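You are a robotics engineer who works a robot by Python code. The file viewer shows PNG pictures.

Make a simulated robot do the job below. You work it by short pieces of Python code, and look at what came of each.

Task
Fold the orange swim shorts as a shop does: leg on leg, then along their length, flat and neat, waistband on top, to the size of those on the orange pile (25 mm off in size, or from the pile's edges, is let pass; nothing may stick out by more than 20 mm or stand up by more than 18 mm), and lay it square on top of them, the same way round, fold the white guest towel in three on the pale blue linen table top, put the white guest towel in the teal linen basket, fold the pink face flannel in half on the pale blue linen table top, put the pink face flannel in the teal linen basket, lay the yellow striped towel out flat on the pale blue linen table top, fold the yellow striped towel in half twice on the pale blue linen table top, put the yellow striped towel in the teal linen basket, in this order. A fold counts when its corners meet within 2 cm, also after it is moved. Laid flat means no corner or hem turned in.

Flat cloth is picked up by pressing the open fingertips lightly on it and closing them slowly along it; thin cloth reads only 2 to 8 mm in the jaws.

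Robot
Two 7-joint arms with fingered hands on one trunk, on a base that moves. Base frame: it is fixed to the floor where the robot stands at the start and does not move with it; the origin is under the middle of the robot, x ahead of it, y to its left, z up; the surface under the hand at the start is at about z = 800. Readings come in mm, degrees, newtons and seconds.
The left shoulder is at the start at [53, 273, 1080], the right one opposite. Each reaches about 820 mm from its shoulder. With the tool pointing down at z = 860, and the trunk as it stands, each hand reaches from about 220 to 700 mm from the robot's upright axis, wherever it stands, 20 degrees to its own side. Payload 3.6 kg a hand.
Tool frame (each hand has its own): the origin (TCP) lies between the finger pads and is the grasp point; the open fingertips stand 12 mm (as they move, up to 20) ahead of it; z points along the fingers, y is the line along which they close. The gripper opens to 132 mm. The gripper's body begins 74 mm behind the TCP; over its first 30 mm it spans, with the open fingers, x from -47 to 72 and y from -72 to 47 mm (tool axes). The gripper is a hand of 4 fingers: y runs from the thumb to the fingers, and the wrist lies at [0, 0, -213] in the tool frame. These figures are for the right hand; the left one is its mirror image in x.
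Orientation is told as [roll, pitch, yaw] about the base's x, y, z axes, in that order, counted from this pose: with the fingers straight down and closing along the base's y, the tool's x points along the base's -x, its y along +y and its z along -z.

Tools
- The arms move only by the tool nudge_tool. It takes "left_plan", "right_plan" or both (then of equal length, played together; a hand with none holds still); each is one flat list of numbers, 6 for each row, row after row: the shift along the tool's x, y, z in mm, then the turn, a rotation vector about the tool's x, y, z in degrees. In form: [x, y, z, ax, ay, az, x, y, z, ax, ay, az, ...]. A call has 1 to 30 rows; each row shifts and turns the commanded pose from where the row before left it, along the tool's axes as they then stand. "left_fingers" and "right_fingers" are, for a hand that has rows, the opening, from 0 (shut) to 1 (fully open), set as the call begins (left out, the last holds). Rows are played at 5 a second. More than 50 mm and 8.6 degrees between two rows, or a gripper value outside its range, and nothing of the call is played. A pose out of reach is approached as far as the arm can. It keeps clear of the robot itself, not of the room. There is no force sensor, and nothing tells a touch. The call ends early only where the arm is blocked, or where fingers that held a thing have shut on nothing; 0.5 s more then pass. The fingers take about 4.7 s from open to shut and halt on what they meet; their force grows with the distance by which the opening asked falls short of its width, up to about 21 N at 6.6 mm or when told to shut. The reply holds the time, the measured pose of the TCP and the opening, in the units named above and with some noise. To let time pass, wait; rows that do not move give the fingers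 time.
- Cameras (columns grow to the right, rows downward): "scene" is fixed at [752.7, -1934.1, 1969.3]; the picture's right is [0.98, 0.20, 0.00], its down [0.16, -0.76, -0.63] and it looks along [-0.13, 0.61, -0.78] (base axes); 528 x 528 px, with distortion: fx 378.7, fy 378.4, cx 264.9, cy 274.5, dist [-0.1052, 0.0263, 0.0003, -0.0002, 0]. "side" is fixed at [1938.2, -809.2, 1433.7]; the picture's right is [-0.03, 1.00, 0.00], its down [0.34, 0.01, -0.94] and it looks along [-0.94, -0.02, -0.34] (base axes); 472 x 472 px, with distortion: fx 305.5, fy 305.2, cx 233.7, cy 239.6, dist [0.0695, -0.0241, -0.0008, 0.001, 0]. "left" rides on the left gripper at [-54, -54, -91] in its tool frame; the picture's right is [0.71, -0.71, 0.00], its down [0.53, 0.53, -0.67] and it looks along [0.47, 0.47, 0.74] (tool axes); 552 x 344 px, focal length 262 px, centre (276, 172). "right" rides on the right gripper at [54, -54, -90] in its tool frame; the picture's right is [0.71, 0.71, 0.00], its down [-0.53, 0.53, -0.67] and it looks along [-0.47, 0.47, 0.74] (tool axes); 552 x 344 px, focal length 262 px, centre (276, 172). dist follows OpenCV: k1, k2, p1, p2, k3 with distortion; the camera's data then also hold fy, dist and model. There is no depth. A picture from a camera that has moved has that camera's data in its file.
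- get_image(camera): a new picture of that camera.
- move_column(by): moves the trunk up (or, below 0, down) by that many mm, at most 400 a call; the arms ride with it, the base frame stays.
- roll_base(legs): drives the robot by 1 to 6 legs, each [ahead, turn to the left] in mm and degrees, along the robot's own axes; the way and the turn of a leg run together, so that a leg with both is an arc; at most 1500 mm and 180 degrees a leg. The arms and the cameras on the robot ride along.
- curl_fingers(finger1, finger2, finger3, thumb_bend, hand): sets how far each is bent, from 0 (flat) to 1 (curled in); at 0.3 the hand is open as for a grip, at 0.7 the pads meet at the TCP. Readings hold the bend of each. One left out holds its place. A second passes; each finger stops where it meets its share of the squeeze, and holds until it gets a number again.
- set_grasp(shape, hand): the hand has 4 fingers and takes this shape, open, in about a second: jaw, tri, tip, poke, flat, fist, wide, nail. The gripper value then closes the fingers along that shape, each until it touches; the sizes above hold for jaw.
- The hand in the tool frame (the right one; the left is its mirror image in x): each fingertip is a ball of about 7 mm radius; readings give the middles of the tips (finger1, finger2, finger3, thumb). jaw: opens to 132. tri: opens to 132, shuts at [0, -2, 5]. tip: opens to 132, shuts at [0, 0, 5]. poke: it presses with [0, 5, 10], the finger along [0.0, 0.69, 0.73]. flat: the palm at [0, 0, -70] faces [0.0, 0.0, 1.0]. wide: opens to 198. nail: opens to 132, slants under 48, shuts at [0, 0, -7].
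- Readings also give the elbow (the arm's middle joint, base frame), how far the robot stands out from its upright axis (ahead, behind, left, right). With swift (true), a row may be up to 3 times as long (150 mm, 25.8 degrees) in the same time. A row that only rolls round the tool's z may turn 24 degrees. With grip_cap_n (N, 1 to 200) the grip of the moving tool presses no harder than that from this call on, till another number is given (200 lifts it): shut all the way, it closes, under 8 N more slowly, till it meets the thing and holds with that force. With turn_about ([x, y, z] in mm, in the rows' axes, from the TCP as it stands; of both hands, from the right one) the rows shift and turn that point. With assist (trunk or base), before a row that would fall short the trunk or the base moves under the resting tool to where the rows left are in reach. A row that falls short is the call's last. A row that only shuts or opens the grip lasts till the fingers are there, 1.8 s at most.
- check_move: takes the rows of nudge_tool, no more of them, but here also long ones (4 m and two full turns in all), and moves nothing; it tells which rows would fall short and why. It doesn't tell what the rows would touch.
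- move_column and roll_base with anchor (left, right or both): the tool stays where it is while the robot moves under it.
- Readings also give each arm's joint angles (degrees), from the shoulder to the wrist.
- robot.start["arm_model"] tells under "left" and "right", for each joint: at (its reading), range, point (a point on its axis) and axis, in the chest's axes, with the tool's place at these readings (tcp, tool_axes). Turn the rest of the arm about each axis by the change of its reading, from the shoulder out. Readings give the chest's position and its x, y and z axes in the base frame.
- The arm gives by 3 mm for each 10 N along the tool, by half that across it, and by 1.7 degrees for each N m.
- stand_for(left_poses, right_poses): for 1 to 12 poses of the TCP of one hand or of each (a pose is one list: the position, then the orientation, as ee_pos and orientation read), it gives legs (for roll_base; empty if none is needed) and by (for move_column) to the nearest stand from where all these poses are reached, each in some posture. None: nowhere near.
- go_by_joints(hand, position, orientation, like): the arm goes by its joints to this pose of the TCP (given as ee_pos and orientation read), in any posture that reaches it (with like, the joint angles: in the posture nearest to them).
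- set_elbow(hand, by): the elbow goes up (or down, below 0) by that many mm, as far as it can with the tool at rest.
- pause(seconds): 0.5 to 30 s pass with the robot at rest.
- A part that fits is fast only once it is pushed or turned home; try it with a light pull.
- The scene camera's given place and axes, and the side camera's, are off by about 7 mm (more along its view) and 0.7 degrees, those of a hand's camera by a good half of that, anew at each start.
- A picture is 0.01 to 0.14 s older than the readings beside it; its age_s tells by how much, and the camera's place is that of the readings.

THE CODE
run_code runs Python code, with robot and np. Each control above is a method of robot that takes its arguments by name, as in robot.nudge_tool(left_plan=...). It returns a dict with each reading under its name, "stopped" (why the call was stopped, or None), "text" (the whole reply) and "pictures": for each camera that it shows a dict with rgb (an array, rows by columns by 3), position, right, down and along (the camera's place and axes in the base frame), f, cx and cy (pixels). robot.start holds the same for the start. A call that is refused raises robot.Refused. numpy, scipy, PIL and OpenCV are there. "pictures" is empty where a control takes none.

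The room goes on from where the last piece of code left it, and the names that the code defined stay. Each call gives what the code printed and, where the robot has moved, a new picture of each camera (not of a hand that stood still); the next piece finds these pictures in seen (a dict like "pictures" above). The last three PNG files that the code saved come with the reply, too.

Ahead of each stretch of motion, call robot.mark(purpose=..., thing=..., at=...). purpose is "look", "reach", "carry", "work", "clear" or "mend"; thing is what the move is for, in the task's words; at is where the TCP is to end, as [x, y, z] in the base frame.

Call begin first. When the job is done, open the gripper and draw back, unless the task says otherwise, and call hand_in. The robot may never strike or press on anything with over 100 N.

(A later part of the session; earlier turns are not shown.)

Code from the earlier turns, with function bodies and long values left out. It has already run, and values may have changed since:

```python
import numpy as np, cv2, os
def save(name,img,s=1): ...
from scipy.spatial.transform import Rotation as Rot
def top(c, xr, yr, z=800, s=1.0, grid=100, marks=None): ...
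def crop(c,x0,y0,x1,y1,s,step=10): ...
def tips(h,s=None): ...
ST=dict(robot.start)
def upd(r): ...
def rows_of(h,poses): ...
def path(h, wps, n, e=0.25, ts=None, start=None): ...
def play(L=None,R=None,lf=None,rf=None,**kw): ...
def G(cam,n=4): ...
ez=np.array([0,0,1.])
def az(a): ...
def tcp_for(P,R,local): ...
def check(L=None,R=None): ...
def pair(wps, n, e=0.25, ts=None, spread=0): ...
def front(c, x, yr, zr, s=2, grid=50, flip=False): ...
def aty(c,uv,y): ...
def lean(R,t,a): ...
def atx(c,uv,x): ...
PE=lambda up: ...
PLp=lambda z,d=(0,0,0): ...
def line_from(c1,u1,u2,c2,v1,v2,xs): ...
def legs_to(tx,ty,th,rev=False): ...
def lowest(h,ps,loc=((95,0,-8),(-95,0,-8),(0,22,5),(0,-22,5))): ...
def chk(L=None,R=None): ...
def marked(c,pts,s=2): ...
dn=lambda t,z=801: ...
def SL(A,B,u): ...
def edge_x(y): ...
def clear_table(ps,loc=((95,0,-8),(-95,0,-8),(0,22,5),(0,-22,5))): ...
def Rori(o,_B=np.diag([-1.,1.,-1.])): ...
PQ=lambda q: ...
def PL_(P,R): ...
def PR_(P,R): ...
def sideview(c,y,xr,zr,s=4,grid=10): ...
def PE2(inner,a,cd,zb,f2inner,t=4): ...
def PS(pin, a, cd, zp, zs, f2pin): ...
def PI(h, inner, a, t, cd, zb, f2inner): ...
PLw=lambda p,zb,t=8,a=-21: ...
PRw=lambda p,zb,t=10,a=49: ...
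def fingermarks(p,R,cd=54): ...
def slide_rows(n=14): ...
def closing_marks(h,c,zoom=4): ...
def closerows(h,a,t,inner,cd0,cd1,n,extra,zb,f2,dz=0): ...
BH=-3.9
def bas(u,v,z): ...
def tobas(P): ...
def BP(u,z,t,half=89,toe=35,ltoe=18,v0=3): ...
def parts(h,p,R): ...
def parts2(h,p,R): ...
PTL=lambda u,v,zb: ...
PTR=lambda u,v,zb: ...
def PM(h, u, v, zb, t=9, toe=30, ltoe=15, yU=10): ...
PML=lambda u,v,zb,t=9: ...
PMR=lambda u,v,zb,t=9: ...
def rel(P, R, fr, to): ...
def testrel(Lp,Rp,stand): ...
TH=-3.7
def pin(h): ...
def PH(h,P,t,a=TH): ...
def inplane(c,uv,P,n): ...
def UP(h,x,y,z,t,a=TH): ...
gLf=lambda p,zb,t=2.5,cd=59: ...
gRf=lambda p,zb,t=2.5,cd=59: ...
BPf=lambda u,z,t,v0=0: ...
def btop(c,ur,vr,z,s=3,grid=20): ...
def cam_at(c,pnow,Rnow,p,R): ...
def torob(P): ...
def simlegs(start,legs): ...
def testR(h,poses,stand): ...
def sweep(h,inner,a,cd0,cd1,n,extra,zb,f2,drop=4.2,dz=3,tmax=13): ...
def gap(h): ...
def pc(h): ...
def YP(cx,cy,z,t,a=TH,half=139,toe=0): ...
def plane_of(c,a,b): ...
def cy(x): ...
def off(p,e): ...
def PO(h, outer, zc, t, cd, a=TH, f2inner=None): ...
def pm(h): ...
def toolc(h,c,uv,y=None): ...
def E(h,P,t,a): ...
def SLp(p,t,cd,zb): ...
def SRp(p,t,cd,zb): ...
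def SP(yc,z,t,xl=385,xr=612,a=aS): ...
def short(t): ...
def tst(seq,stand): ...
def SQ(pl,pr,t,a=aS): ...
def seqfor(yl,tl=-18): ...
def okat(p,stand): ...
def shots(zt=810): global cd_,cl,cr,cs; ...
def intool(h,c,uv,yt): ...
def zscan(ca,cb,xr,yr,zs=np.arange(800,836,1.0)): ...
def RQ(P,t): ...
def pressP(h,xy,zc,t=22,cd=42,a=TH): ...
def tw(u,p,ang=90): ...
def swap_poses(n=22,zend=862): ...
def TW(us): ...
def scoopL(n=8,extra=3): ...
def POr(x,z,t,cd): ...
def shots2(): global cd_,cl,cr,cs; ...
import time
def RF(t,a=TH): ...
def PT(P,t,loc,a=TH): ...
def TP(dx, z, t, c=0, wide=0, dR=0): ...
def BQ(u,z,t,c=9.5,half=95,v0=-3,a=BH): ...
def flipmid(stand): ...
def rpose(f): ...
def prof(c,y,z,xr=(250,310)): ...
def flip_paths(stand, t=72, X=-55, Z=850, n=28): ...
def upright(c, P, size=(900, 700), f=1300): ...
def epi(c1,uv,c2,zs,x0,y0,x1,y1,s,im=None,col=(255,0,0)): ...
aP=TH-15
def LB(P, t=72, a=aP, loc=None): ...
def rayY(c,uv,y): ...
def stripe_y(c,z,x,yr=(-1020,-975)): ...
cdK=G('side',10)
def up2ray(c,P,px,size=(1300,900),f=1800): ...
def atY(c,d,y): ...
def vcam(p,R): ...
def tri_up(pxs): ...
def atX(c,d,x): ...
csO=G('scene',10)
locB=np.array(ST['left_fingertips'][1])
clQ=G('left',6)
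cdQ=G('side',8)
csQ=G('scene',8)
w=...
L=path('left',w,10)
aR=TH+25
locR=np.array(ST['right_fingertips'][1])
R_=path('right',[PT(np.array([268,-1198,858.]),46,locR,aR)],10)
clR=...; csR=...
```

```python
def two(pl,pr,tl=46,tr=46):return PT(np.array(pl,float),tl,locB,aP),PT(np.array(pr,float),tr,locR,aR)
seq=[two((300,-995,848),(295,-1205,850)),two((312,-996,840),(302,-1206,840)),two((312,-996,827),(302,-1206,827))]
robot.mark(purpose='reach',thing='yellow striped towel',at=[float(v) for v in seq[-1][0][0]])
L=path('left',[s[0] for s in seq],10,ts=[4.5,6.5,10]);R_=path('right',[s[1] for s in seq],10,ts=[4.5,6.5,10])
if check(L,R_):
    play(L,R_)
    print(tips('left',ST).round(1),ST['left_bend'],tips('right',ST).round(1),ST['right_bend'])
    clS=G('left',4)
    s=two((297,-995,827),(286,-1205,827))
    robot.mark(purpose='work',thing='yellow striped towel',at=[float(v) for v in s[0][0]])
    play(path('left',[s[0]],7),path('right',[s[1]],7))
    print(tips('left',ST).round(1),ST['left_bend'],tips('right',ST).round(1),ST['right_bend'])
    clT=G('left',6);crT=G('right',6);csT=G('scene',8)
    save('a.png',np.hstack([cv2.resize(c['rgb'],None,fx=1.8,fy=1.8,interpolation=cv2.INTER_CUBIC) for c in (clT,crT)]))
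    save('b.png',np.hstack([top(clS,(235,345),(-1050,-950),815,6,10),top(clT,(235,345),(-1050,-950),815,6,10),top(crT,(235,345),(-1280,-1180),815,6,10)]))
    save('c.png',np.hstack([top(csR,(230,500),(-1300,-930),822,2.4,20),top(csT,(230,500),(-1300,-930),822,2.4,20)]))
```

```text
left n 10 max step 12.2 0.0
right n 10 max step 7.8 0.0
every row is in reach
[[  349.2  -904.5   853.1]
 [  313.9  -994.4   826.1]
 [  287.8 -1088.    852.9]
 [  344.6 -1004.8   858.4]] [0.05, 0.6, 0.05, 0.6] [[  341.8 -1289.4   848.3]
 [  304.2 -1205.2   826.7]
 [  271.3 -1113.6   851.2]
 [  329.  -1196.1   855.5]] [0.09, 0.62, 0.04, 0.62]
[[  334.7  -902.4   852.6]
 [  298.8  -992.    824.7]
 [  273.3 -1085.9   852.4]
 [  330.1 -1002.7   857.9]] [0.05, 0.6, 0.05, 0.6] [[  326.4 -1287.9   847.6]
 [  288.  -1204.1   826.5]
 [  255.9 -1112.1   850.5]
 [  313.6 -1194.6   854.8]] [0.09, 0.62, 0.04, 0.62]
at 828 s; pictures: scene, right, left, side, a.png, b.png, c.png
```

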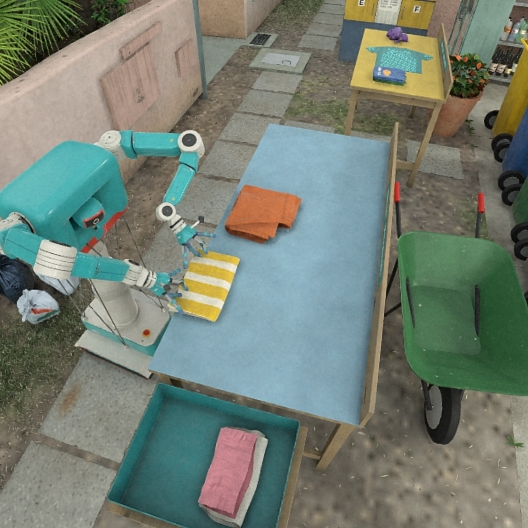

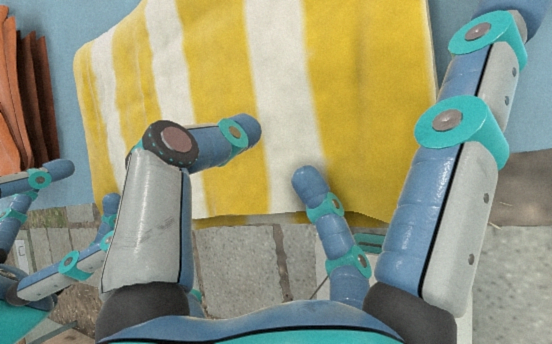

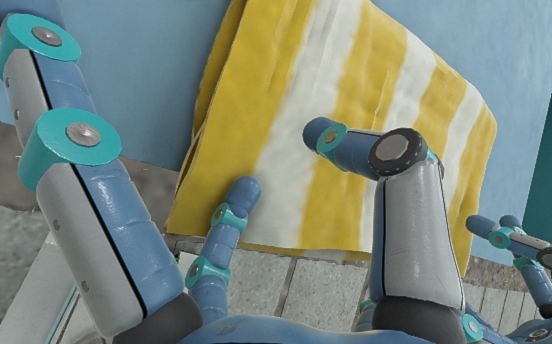

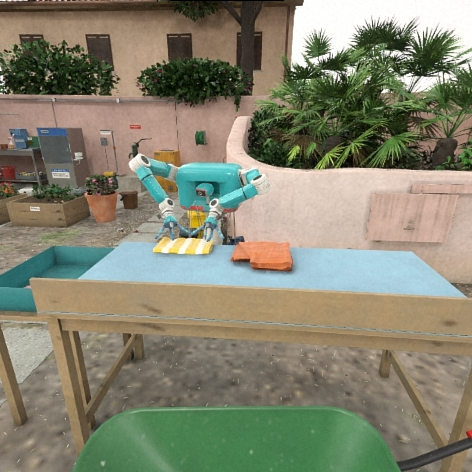

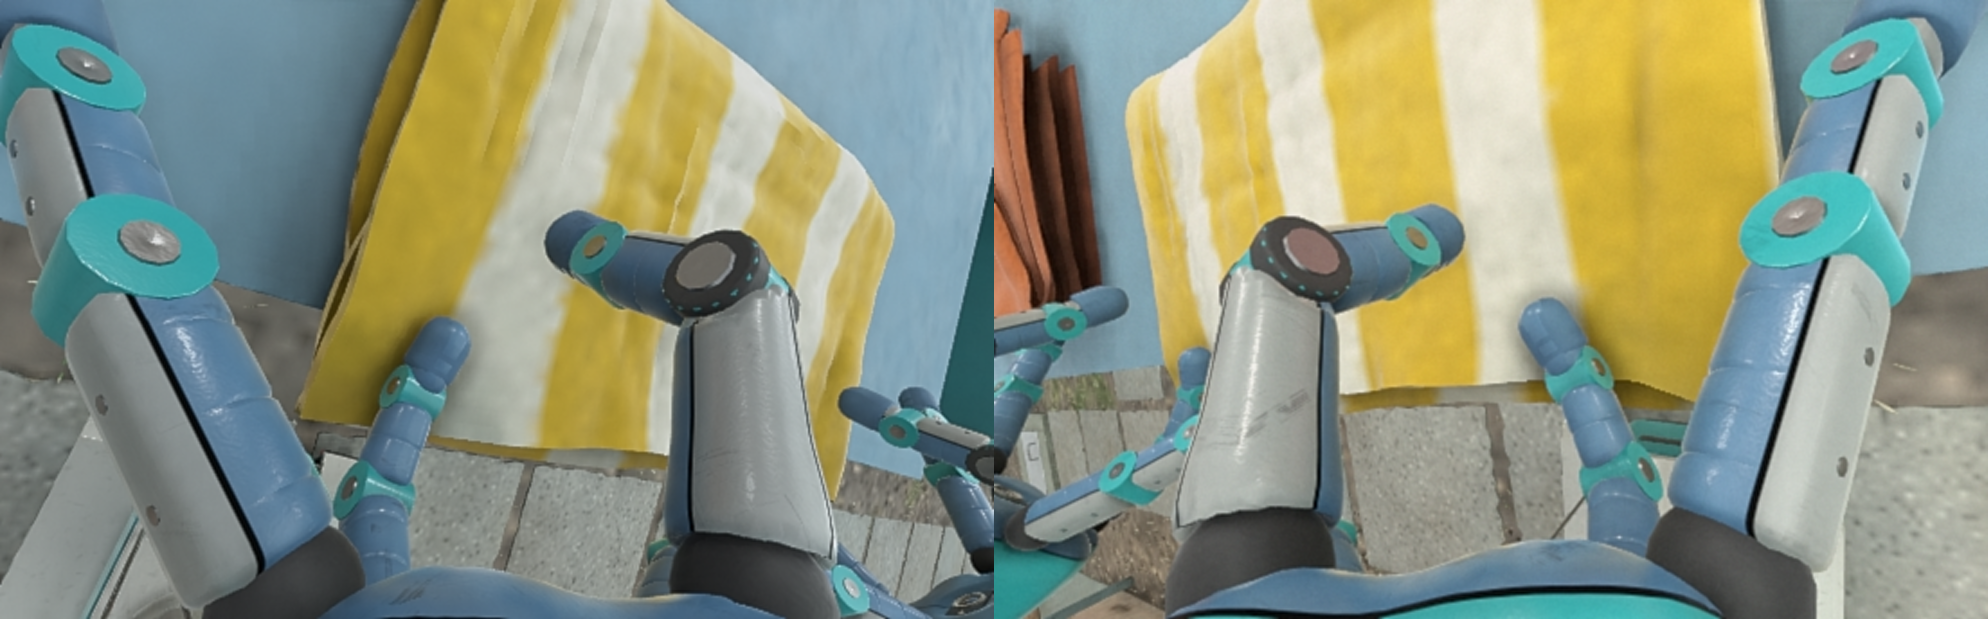

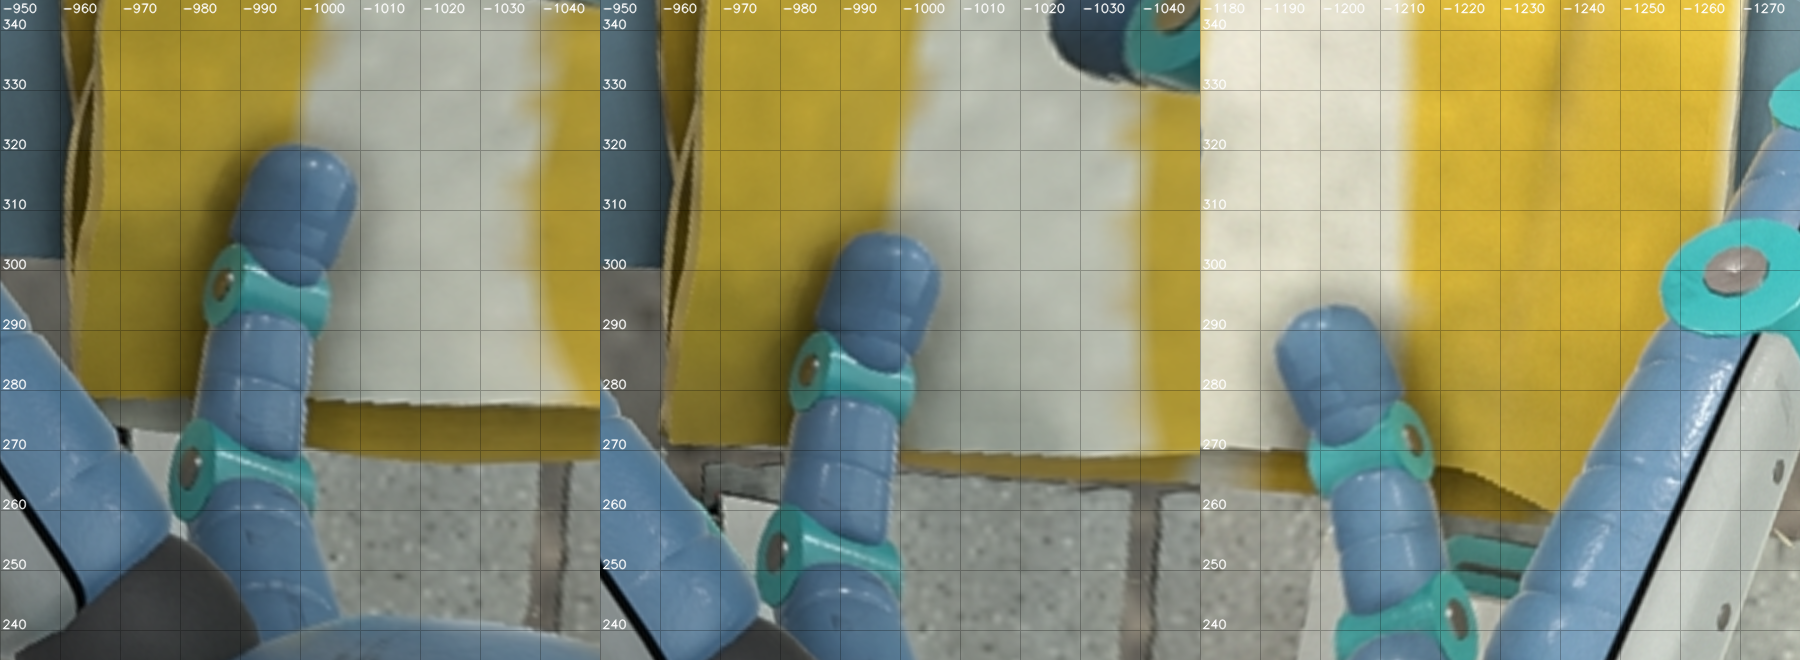

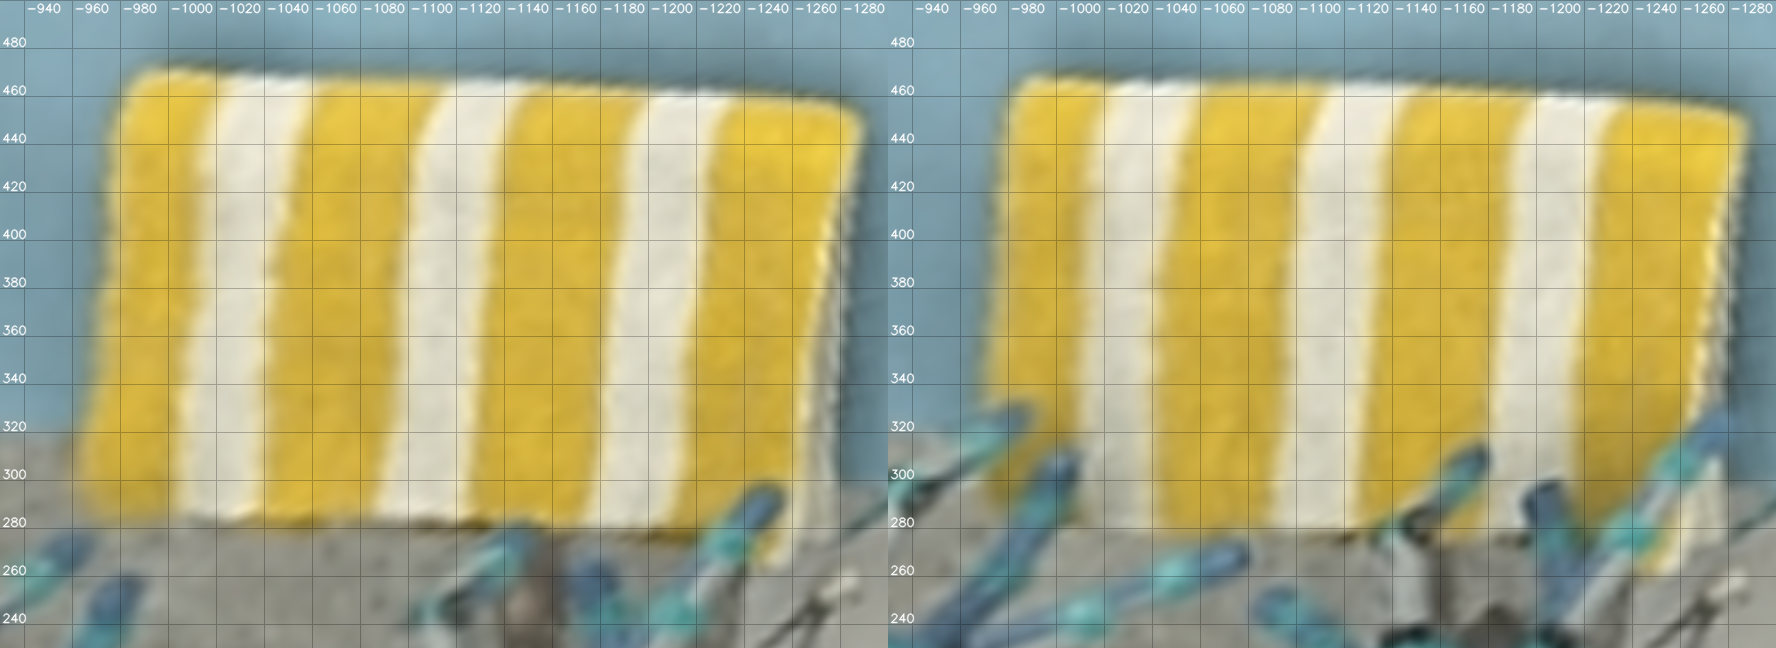

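```python
save('a.png',np.hstack([top(c,(255,400),(-990,-950),802,9,10) for c in (clR,clS,clT)]+[top(c,(255,400),(-990,-950),809,9,10) for c in (clS,clT)]))
print(clS['position'],clT['position'])
cdT=G('side',10)
save('b.png',np.vstack([crop(cdK,145,225,225,260,18,5),crop(cdT,145,225,225,260,18,5)]))
```

```text
[ 319.73 -935.87  947.09] [ 305.53 -933.97  946.49]
at 828 s; pictures: a.png, b.png
```

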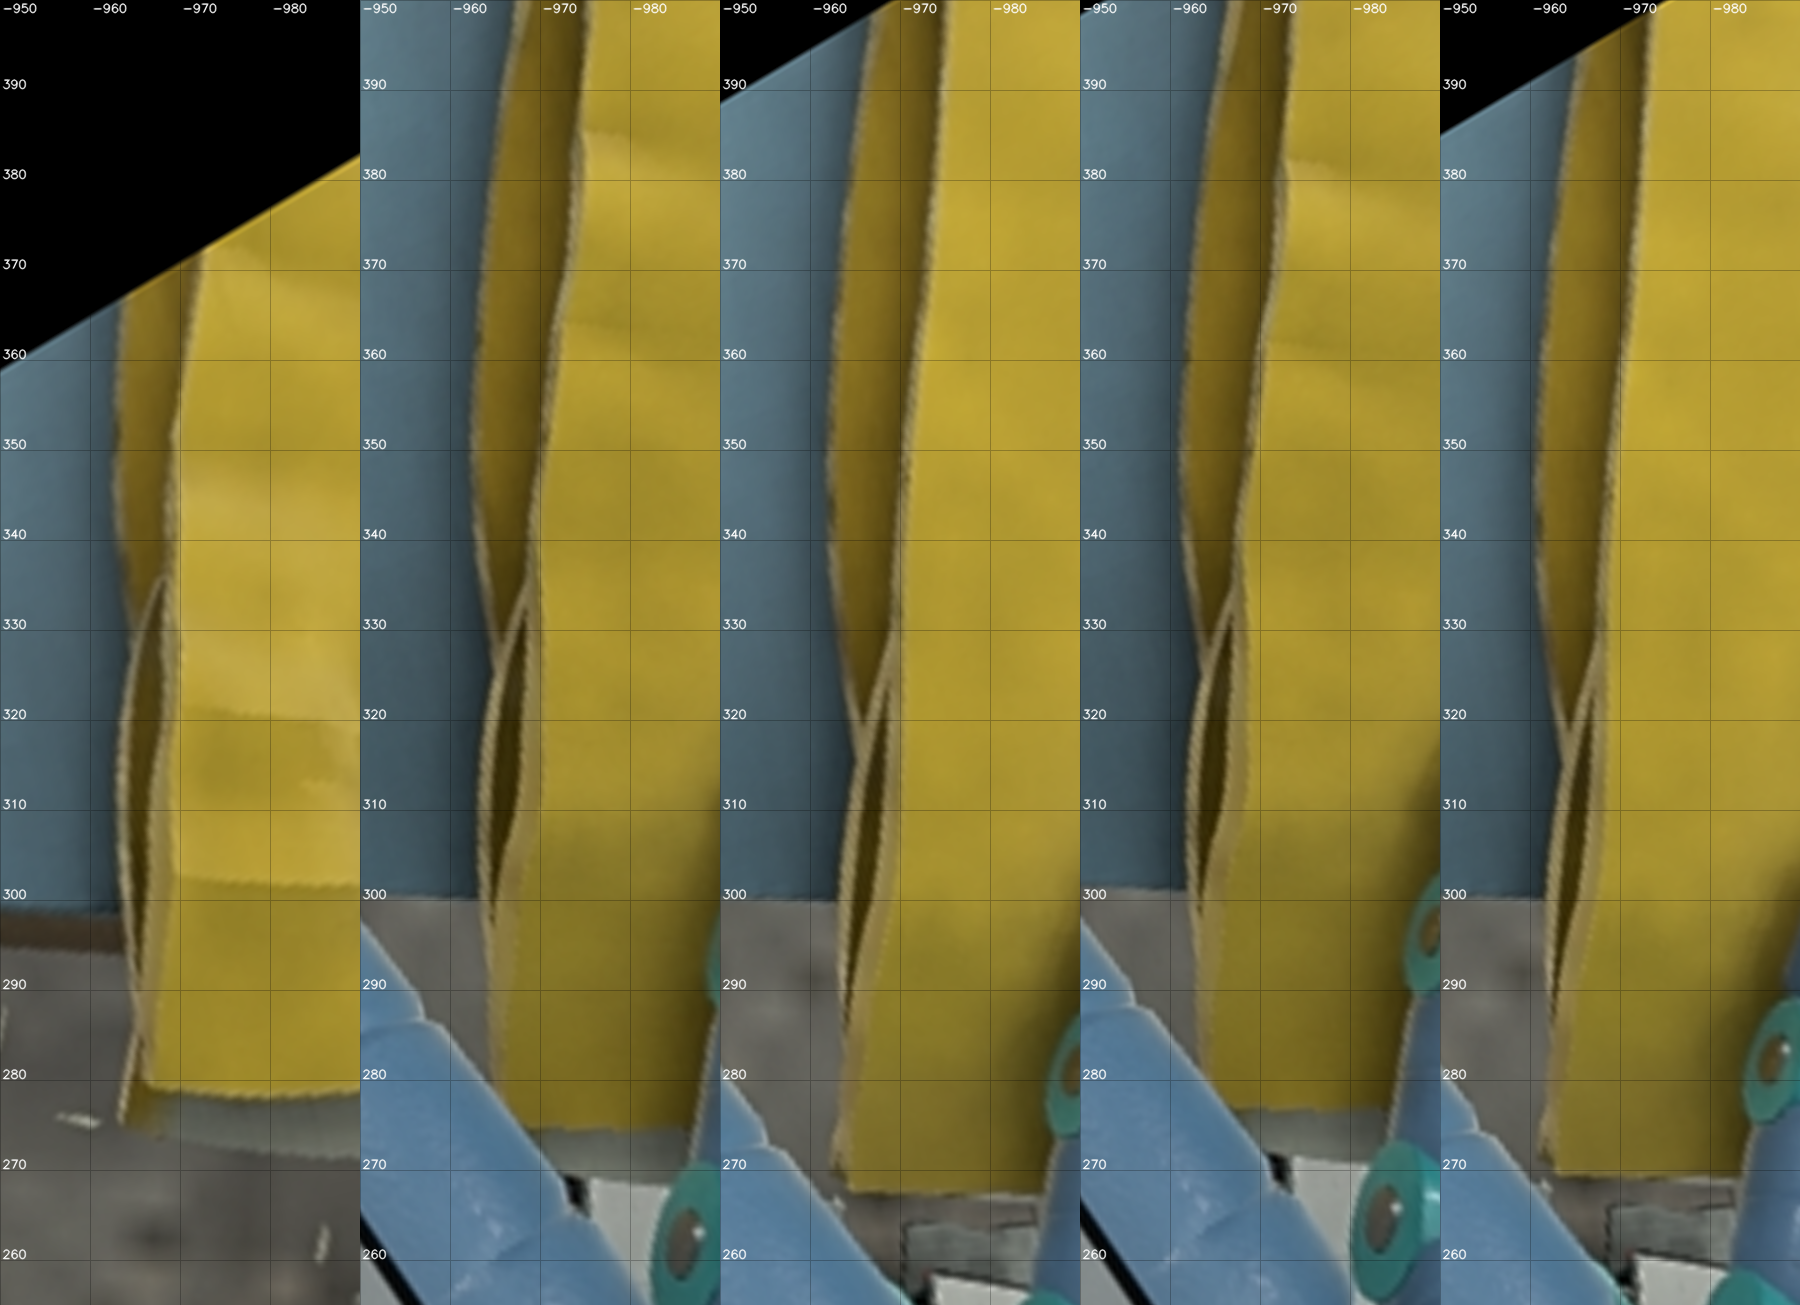

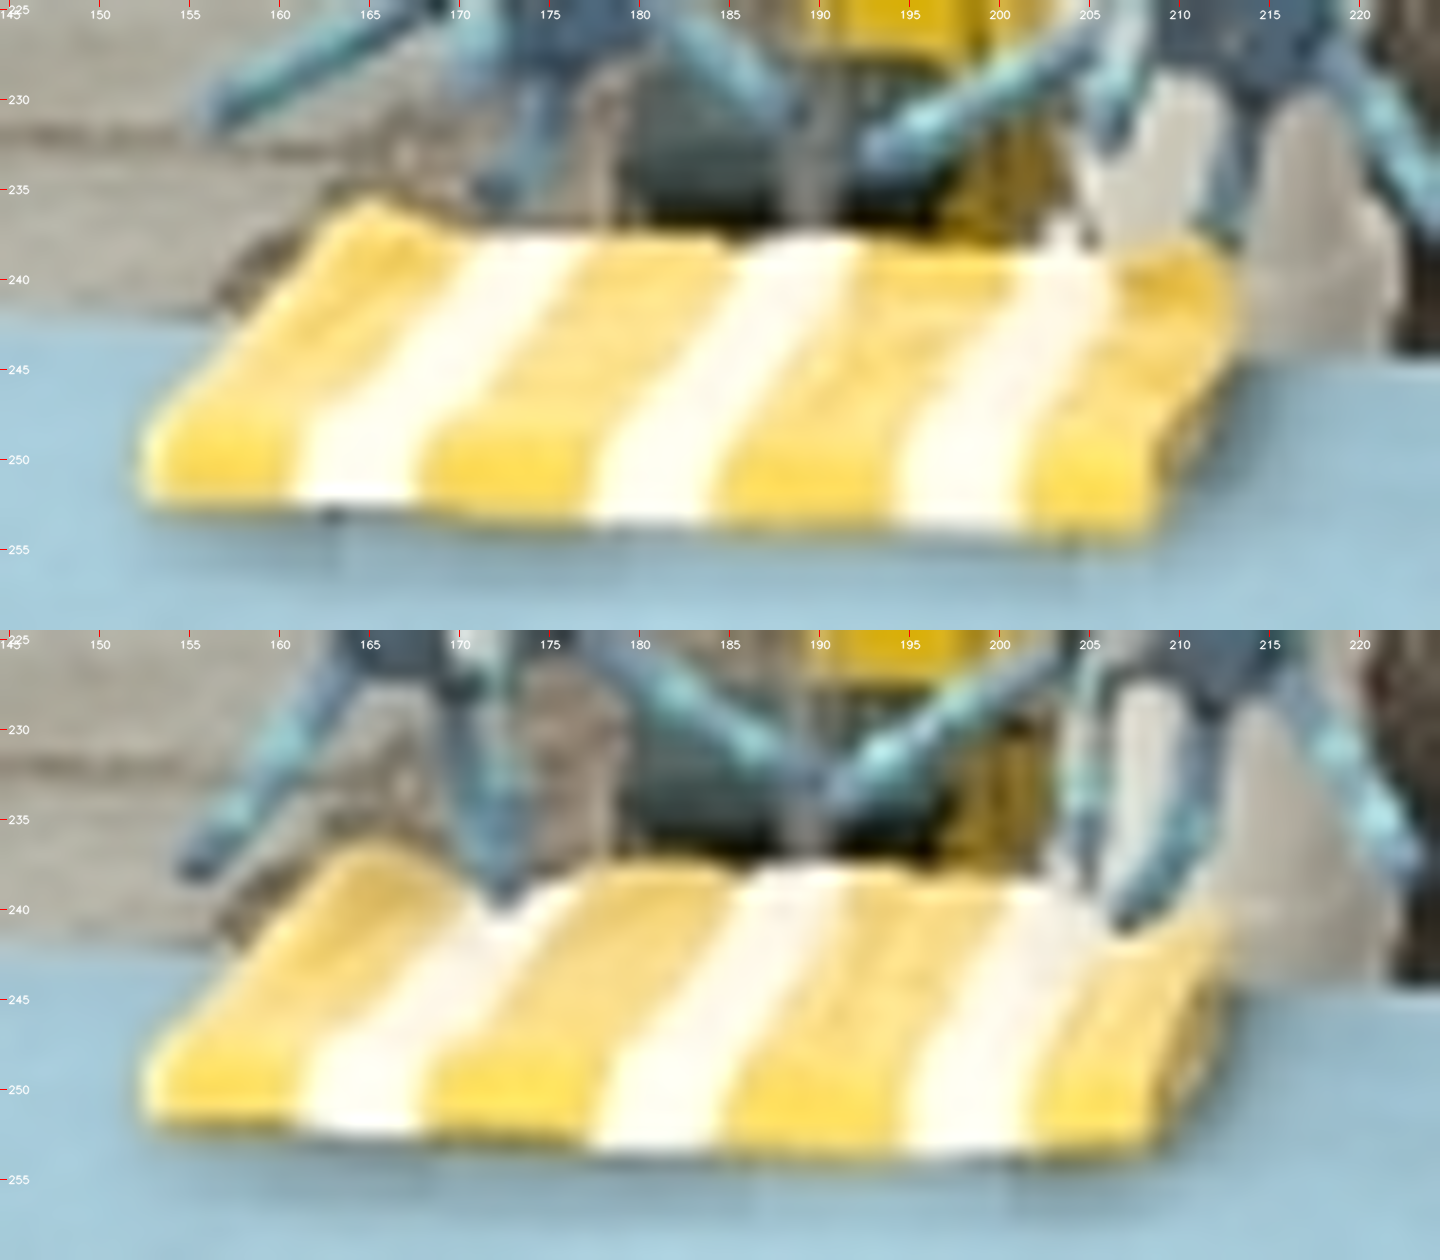

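```python
seq=[two((298,-995,838),(287,-1205,838)),two((312,-996,837),(301,-1206,837)),two((314,-996,820),(302,-1206,820))]
L=path('left',[s[0] for s in seq],9,ts=[2.5,5,9]);R_=path('right',[s[1] for s in seq],9,ts=[2.5,5,9])
s=two((303,-995,820),(292,-1205,820))
L+=path('left',[s[0]],5,start=L[-1]);R_+=path('right',[s[1]],5,start=R_[-1])
if check(L,R_):
    play(L,R_)
    print(tips('left',ST).round(1),ST['left_bend'],tips('right',ST).round(1),ST['right_bend'])
    clU=G('left',6);crU=G('right',6);csU=G('scene',8)
    save('a.png',np.hstack([top(c,(245,400),(-1000,-950),802,8,10) for c in (clS,clT,clU)]))
    save('b.png',np.hstack([top(crT,(235,345),(-1280,-1160),810,6,10),top(crU,(235,345),(-1280,-1160),810,6,10)]))
    save('c.png',np.hstack([top(csT,(230,500),(-1300,-930),812,2.4,20),top(csU,(230,500),(-1300,-930),812,2.4,20)]))
```

```text
left n 14 max step 7.7 0.0
right n 14 max step 7.9 0.0
every row is in reach
[[  340.   -903.3   846.3]
 [  305.3  -994.    820. ]
 [  278.6 -1086.8   846.5]
 [  335.3 -1003.6   851.8]] [0.05, 0.61, 0.05, 0.6] [[  332.3 -1287.5   841.7]
 [  294.1 -1203.3   819.7]
 [  261.6 -1111.8   844.6]
 [  319.4 -1194.3   848.9]] [0.09, 0.63, 0.04, 0.62]
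at 831 s; pictures: scene, right, left, side, a.png, b.png, c.png
```

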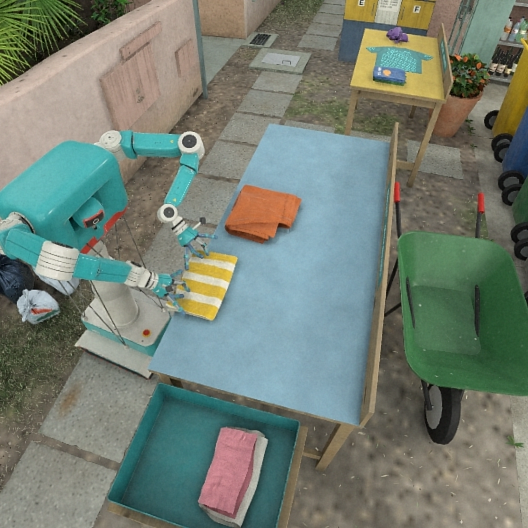

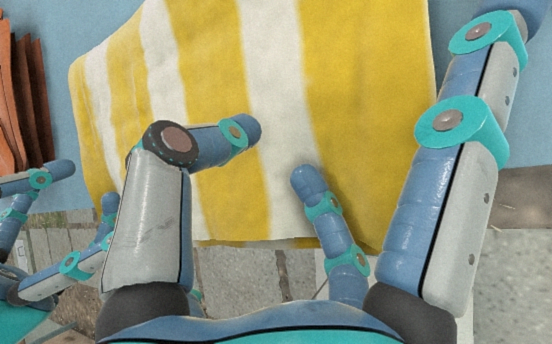

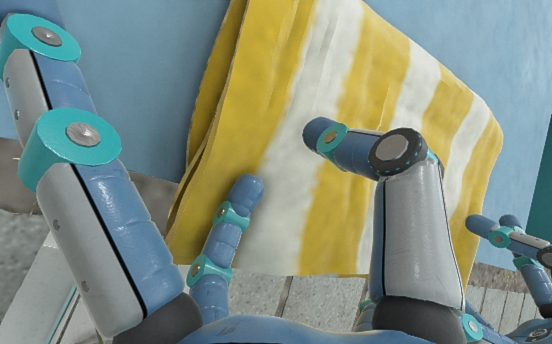

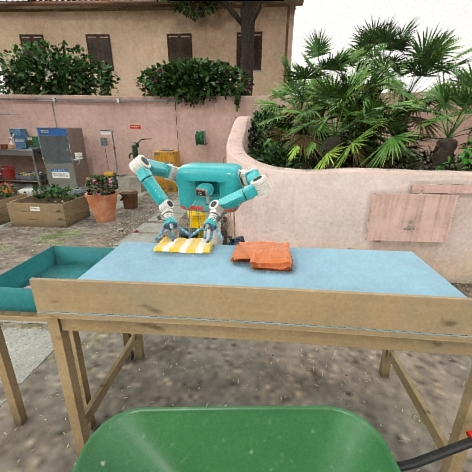

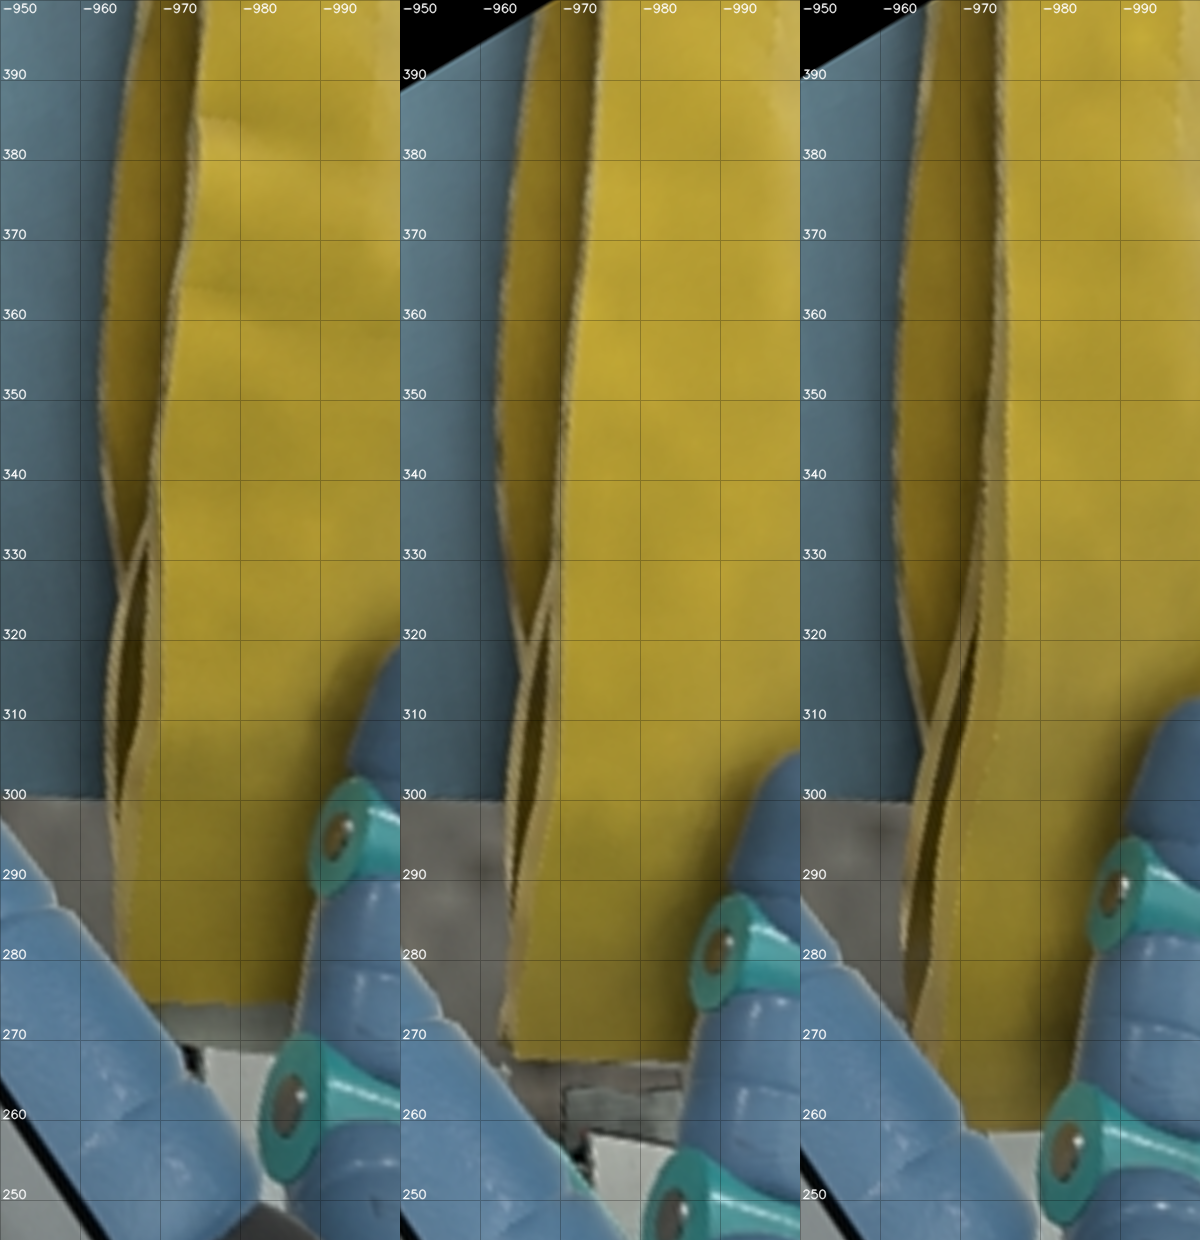

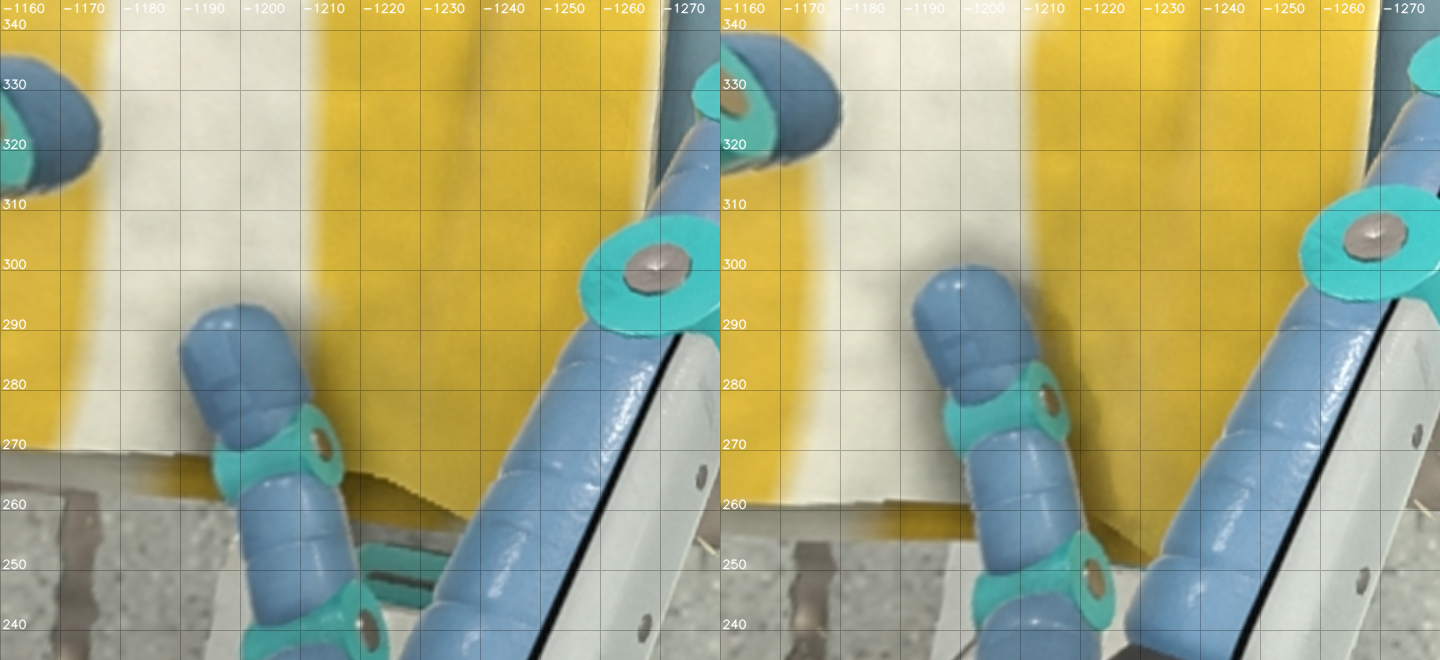

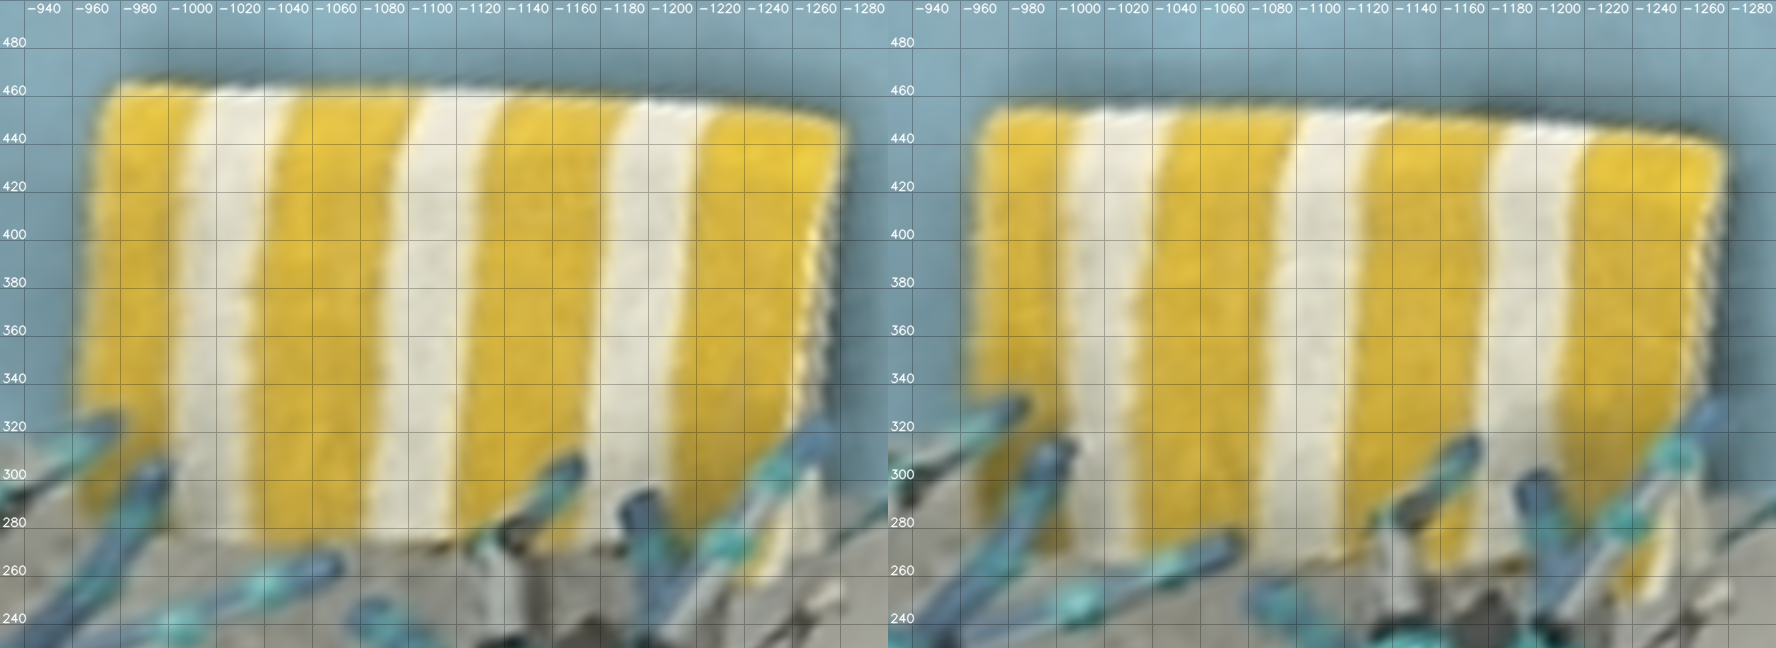

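```python
def PR(P,t,loc,a,rho=0):
    R=RF(t,a)@Rot.from_euler('z',rho,degrees=True).as_matrix();return (tcp_for(P,R,loc),R)
aL=TH-17;aR=TH+25
eL,eR=296.5,284.0;yL,yR=-996,-1206
cR=np.array([0,50,5.])
def scoop(t):
    return [(PR([eL-15,yL,845],52,locB,aP,0),PR([eR-15,yR,845],52,locR,aR)),
     (PR([eL-62,yL,820],72,locB,aL,10),PR([eR-62,yR,815],72,[0,40,5],aR)),
     (PR([eL-62,yL,762],t,locB,aL,20),PR([eR-62,yR,766],t,cR,aR)),
     (PR([eL-11,yL,760],t,locB,aL,20),PR([eR-12,yR,766],t,cR,aR)),
     (PR([eL-14,yL,800],t,locB,aL,0),PR([eR-12,yR,766],t,cR,aR)),
     (PR([eL+30,yL,900],40,[0,0,5],aL,0),PR([eR+30,yR,900],40,[0,0,5],aR)),
     (PR([eL+110,yL,985],0,[0,0,5],aL,0),PR([eR+110,yR,985],0,[0,0,5],aR))]
cur=tuple(ST['robot x, y, heading'])
for t in (80,85,90,95):print(t,tst(scoop(t),cur))
print(ST['left_joint angles'],ST['right_joint angles'])
```

```text
80 ['right hand would fall short: row 7 (row 7: joint 7 at its end (1 is at the shoulder); short by 14.0 mm and 5.0 degrees; ']
85 ['right hand would fall short: row 7 (row 7: joint 7 at its end (1 is at the shoulder); short by 14.0 mm and 5.0 degrees; ']
90 ['right hand would fall short: row 7 (row 7: joint 7 at its end (1 is at the shoulder); short by 14.0 mm and 5.0 degrees; ']
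95 ['right hand would fall short: row 7 (row 7: joint 7 at its end (1 is at the shoulder); short by 13.0 mm and 5.0 degrees; ']
[86.0, 43.2, -101.0, 116.7, 27.0, -68.6, -73.0] [107.0, 37.7, -129.0, 109.0, 10.8, -33.2, -56.3]
at 831 s; pictures: scene, side
```

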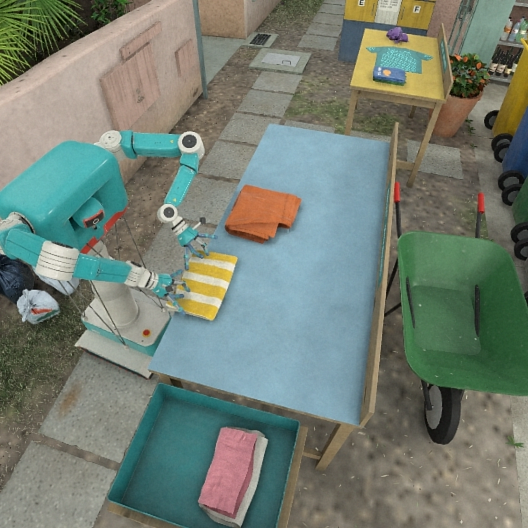

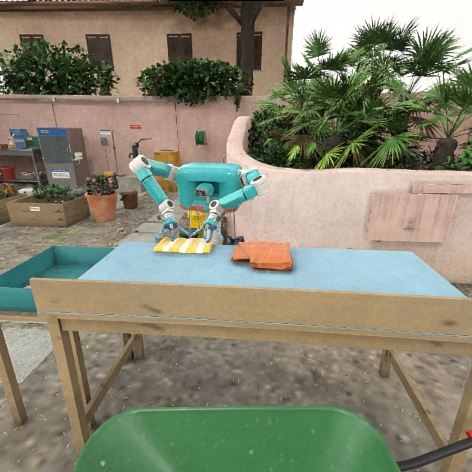

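```python
C0=[0,0,5]
def HP(c,z,tl,tr,head,toeL=17,toeR=12,half=105):
    c=np.array([c[0],c[1],z],float);d=az(head+90)*half
    return PR(c+d,tl,C0,head-toeL),PR(c-d,tr,C0,head+toeR)
def HB(u,z,tl,tr,v0=3,**k):return HP(bas(u,v0,0),z,tl,tr,BH,**k)
def trial(parts):
    L=[];R_=[]
    for stand,dz,seq in parts:
        dx=-36*dz/107*az(stand[2])
        for s in seq:
            L.append(rel(s[0][0]+ez*dz+dx,s[0][1],stand,cur));R_.append(rel(s[1][0]+ez*dz+dx,s[1][1],stand,cur))
    return short(robot.check_move(left_plan=rows_of('left',L),right_plan=rows_of('right',R_))['text'])
c0=np.array([(eL+eR)/2,(yL+yR)/2])
sc=scoop(90)[1:5]
for tl,tr in [(0,0),(0,20),(0,35),(-20,20),(20,20),(30,30)]:
  for dx in (50,100):
    lift=[HP(c0+[10,0],860,60,60,TH,toeR=20),HP(c0+[dx*0.6,0],930,(60+tl)/2,(60+tr)/2,TH,toeR=15),HP(c0+[dx,0],990,tl,tr,TH)]
    print(tl,tr,dx,trial([(cur,0,sc+lift)]))
```

```text
0 0 50 ['every row is in reach']
0 0 100 ['every row is in reach']
0 20 50 ['every row is in reach']
0 20 100 ['every row is in reach']
0 35 50 ['every row is in reach']
0 35 100 ['every row is in reach']
-20 20 50 ['every row is in reach']
-20 20 100 ['left hand would fall short: row 7 (row 7: the arm is stretched; short by 13.0 mm and 7.0 degrees; no clear posture reach']
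20 20 50 ['every row is in reach']
20 20 100 ['every row is in reach']
30 30 50 ['every row is in reach']
30 30 100 ['every row is in reach']
at 831 s; pictures: scene, side
```

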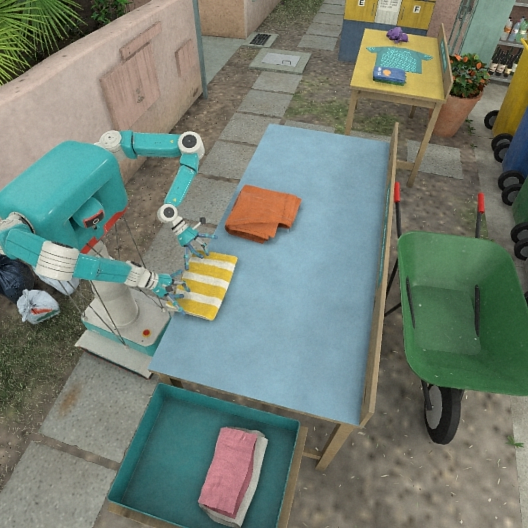

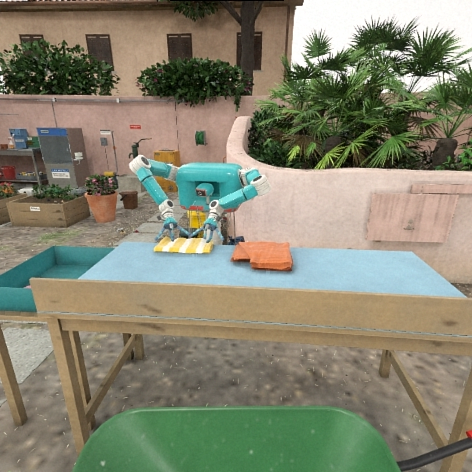

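```python
lift=[HP(c0+[10,0],860,60,60,TH,toeR=20),HP(c0+[36,0],930,30,35,TH,toeR=15),HP(c0+[60,0],990,0,10,TH)]
for stand in [(-20,-1700,-4),(-20,-1680,-15),(-20,-1640,-20),(-20,-1560,-20),(-60,-1680,-15)]:
  for dz in (0,107):
    res=[]
    for tl in (-10,-20,-30):
        seq=[HB(150,930,tl,max(tl,-5)),HB(212,835,tl,max(tl,-5)),HB(165,790,20,20),HB(125,760,43,43),HB(105,735,43,43),HB(85,800,25,25)]
        t=' '.join(trial([(cur,0,sc+lift),(stand,dz,seq)]))
        res.append('ok' if 'every row' in t else t[:95])
    print(stand,dz,res)
```

```text
(-20, -1700, -4) 0 ['ok', 'ok', 'left hand would fall short: row 9 (row 9: joint 7 at its end (1 is at the shoulder); short by 3']
(-20, -1700, -4) 107 ['ok', 'ok', 'ok']
(-20, -1680, -15) 0 ['ok', 'ok', 'ok']
(-20, -1680, -15) 107 ['left hand would fall short: row 11, 12, 13 (row 11: joint 4 at its end (1 is at the shoulder); ', 'left hand would fall short: row 11, 12, 13 (row 11: joint 4 at its end (1 is at the shoulder); ', 'left hand would fall short: row 11, 12, 13 (row 11: joint 4 at its end (1 is at the shoulder); ']
(-20, -1640, -20) 0 ["right hand would fall short: row 9 (row 9: the arm would meet the robot's body; short by 21.0 m", "right hand would fall short: row 9 (row 9: the arm would meet the robot's body; short by 21.0 m", "right hand would fall short: row 9 (row 9: the arm would meet the robot's body; short by 21.0 m"]
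(-20, -1640, -20) 107 ['left hand would fall short: row 11, 12, 13 (row 11: joint 4 at its end (1 is at the shoulder); ', 'left hand would fall short: row 11, 12, 13 (row 11: joint 4 at its end (1 is at the shoulder); ', 'left hand would fall short: row 11, 12, 13 (row 11: joint 4 at its end (1 is at the shoulder); ']
(-20, -1560, -20) 0 ['right hand would fall short: row 9 (row 9: joint 7 at its end (1 is at the shoulder); short by ', 'right hand would fall short: row 9 (row 9: joint 7 at its end (1 is at the shoulder); short by ', 'left hand would fall short: row 9 (row 9: the arm is stretched; short by 13.0 mm and 0.0 degree']
(-20, -1560, -20) 107 ['ok', 'ok', 'ok']
(-60, -1680, -15) 0 ["right hand would fall short: row 9, 10 (row 9: the arm would meet the robot's body; short by 62", "right hand would fall short: row 9, 10 (row 9: the arm would meet the robot's body; short by 62", 'left hand would fall short: row 9 (row 9: joint 7 at its end (1 is at the shoulder); short by 2']
(-60, -1680, -15) 107 ["right hand would fall short: row 9 (row 9: the arm would meet the robot's body; short by 5.0 mm", "right hand would fall short: row 9 (row 9: the arm would meet the robot's body; short by 5.0 mm", "right hand would fall short: row 9 (row 9: the arm would meet the robot's body; short by 5.0 mm"]
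at 831 s; pictures: scene, side
```

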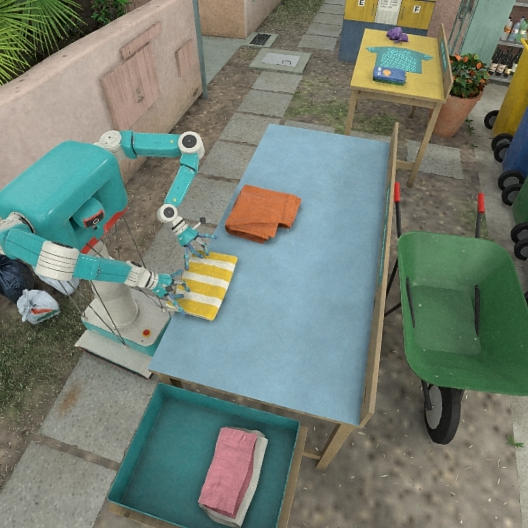

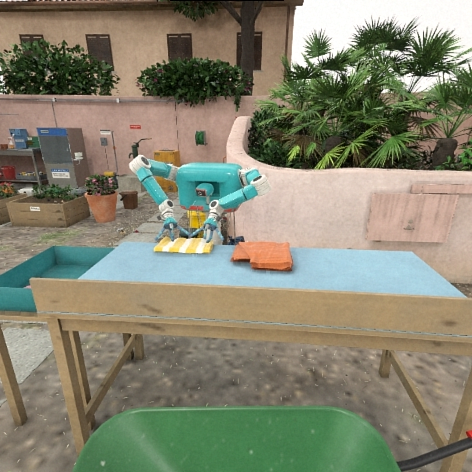

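```python
upd(robot.curl_fingers(hand='left',thumb_bend=0.38))
n=19;T=90
wl=[PR([eL+2,yL,842],48,locB,aP,0),PR([eL-48,yL,838],62,locB,aL,5),PR([eL-64,yL,800],78,locB,aL,13),PR([eL-56,yL,762],T,locB,aL,20)]
L=path('left',wl,n,e=0.15,ts=[3.5,9,14,19])
wr=[PR([eR+2,yR,845],48,[0,28,5],aR),PR([eR-50,yR,842],62,[0,43,5],aR),PR([eR-66,yR,802],78,cR,aR),PR([eR-56,yR,766],T,cR,aR)]
R_=path('right',wr,n,e=0.15,ts=[3.5,9,14,19])
def side_d(L,R_,a=(95,0,-9),b=(-96,0,-9)):
    return min(np.linalg.norm(l[0]+l[1]@np.array(a,float)-r[0]-r[1]@np.array(b,float)) for l,r in zip(L,R_))
print('inner tips',side_d(L,R_))
robot.mark(purpose='reach',thing='yellow striped towel',at=[float(v) for v in PR([eL-14,yL,800],T,locB,aL,0)[0]])
if check(L,R_) and side_d(L,R_)>19:
    play(L,R_,rf=0.67)
    print(tips('left',ST).round(1),ST['left_bend'],tips('right',ST).round(1),ST['right_bend'],ST['left_joint angles'],ST['right_joint angles'])
    clV=G('left',6);crV=G('right',6)
    print(clV['position'],crV['position'])
    save('a.png',np.hstack([cv2.resize(c['rgb'],None,fx=1.8,fy=1.8,interpolation=cv2.INTER_CUBIC) for c in (clV,crV)]))
    save('b.png',np.hstack([upright(clV,[270,-995,800],(950,700),1400),upright(crV,[260,-1215,805],(950,700),1400)]))
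```

```text
inner tips 29.99414160575065
left n 19 max step 14.1 3.9
right n 19 max step 13.5 3.5
every row is in reach
[[  256.6  -911.    815.6]
 [  245.   -992.8   755.4]
 [  193.1 -1081.5   749.9]
 [  232.3 -1021.    838.4]] [0.05, 0.56, 0.05, 0.4] [[  252.8 -1295.2   815. ]
 [  229.6 -1204.8   765. ]
 [  180.7 -1120.    815.9]
 [  230.1 -1206.2   866.3]] [0.09, 0.43, 0.04, 0.43] [63.3, 24.1, -120.4, 106.8, -37.0, -106.3, -73.7] [72.4, 39.4, -126.2, 111.5, -53.1, -82.6, -43.4]
[ 164.29 -935.81  854.45] [  160.17 -1292.42   867.86]
at 837 s; pictures: scene, right, left, side, a.png, b.png
```

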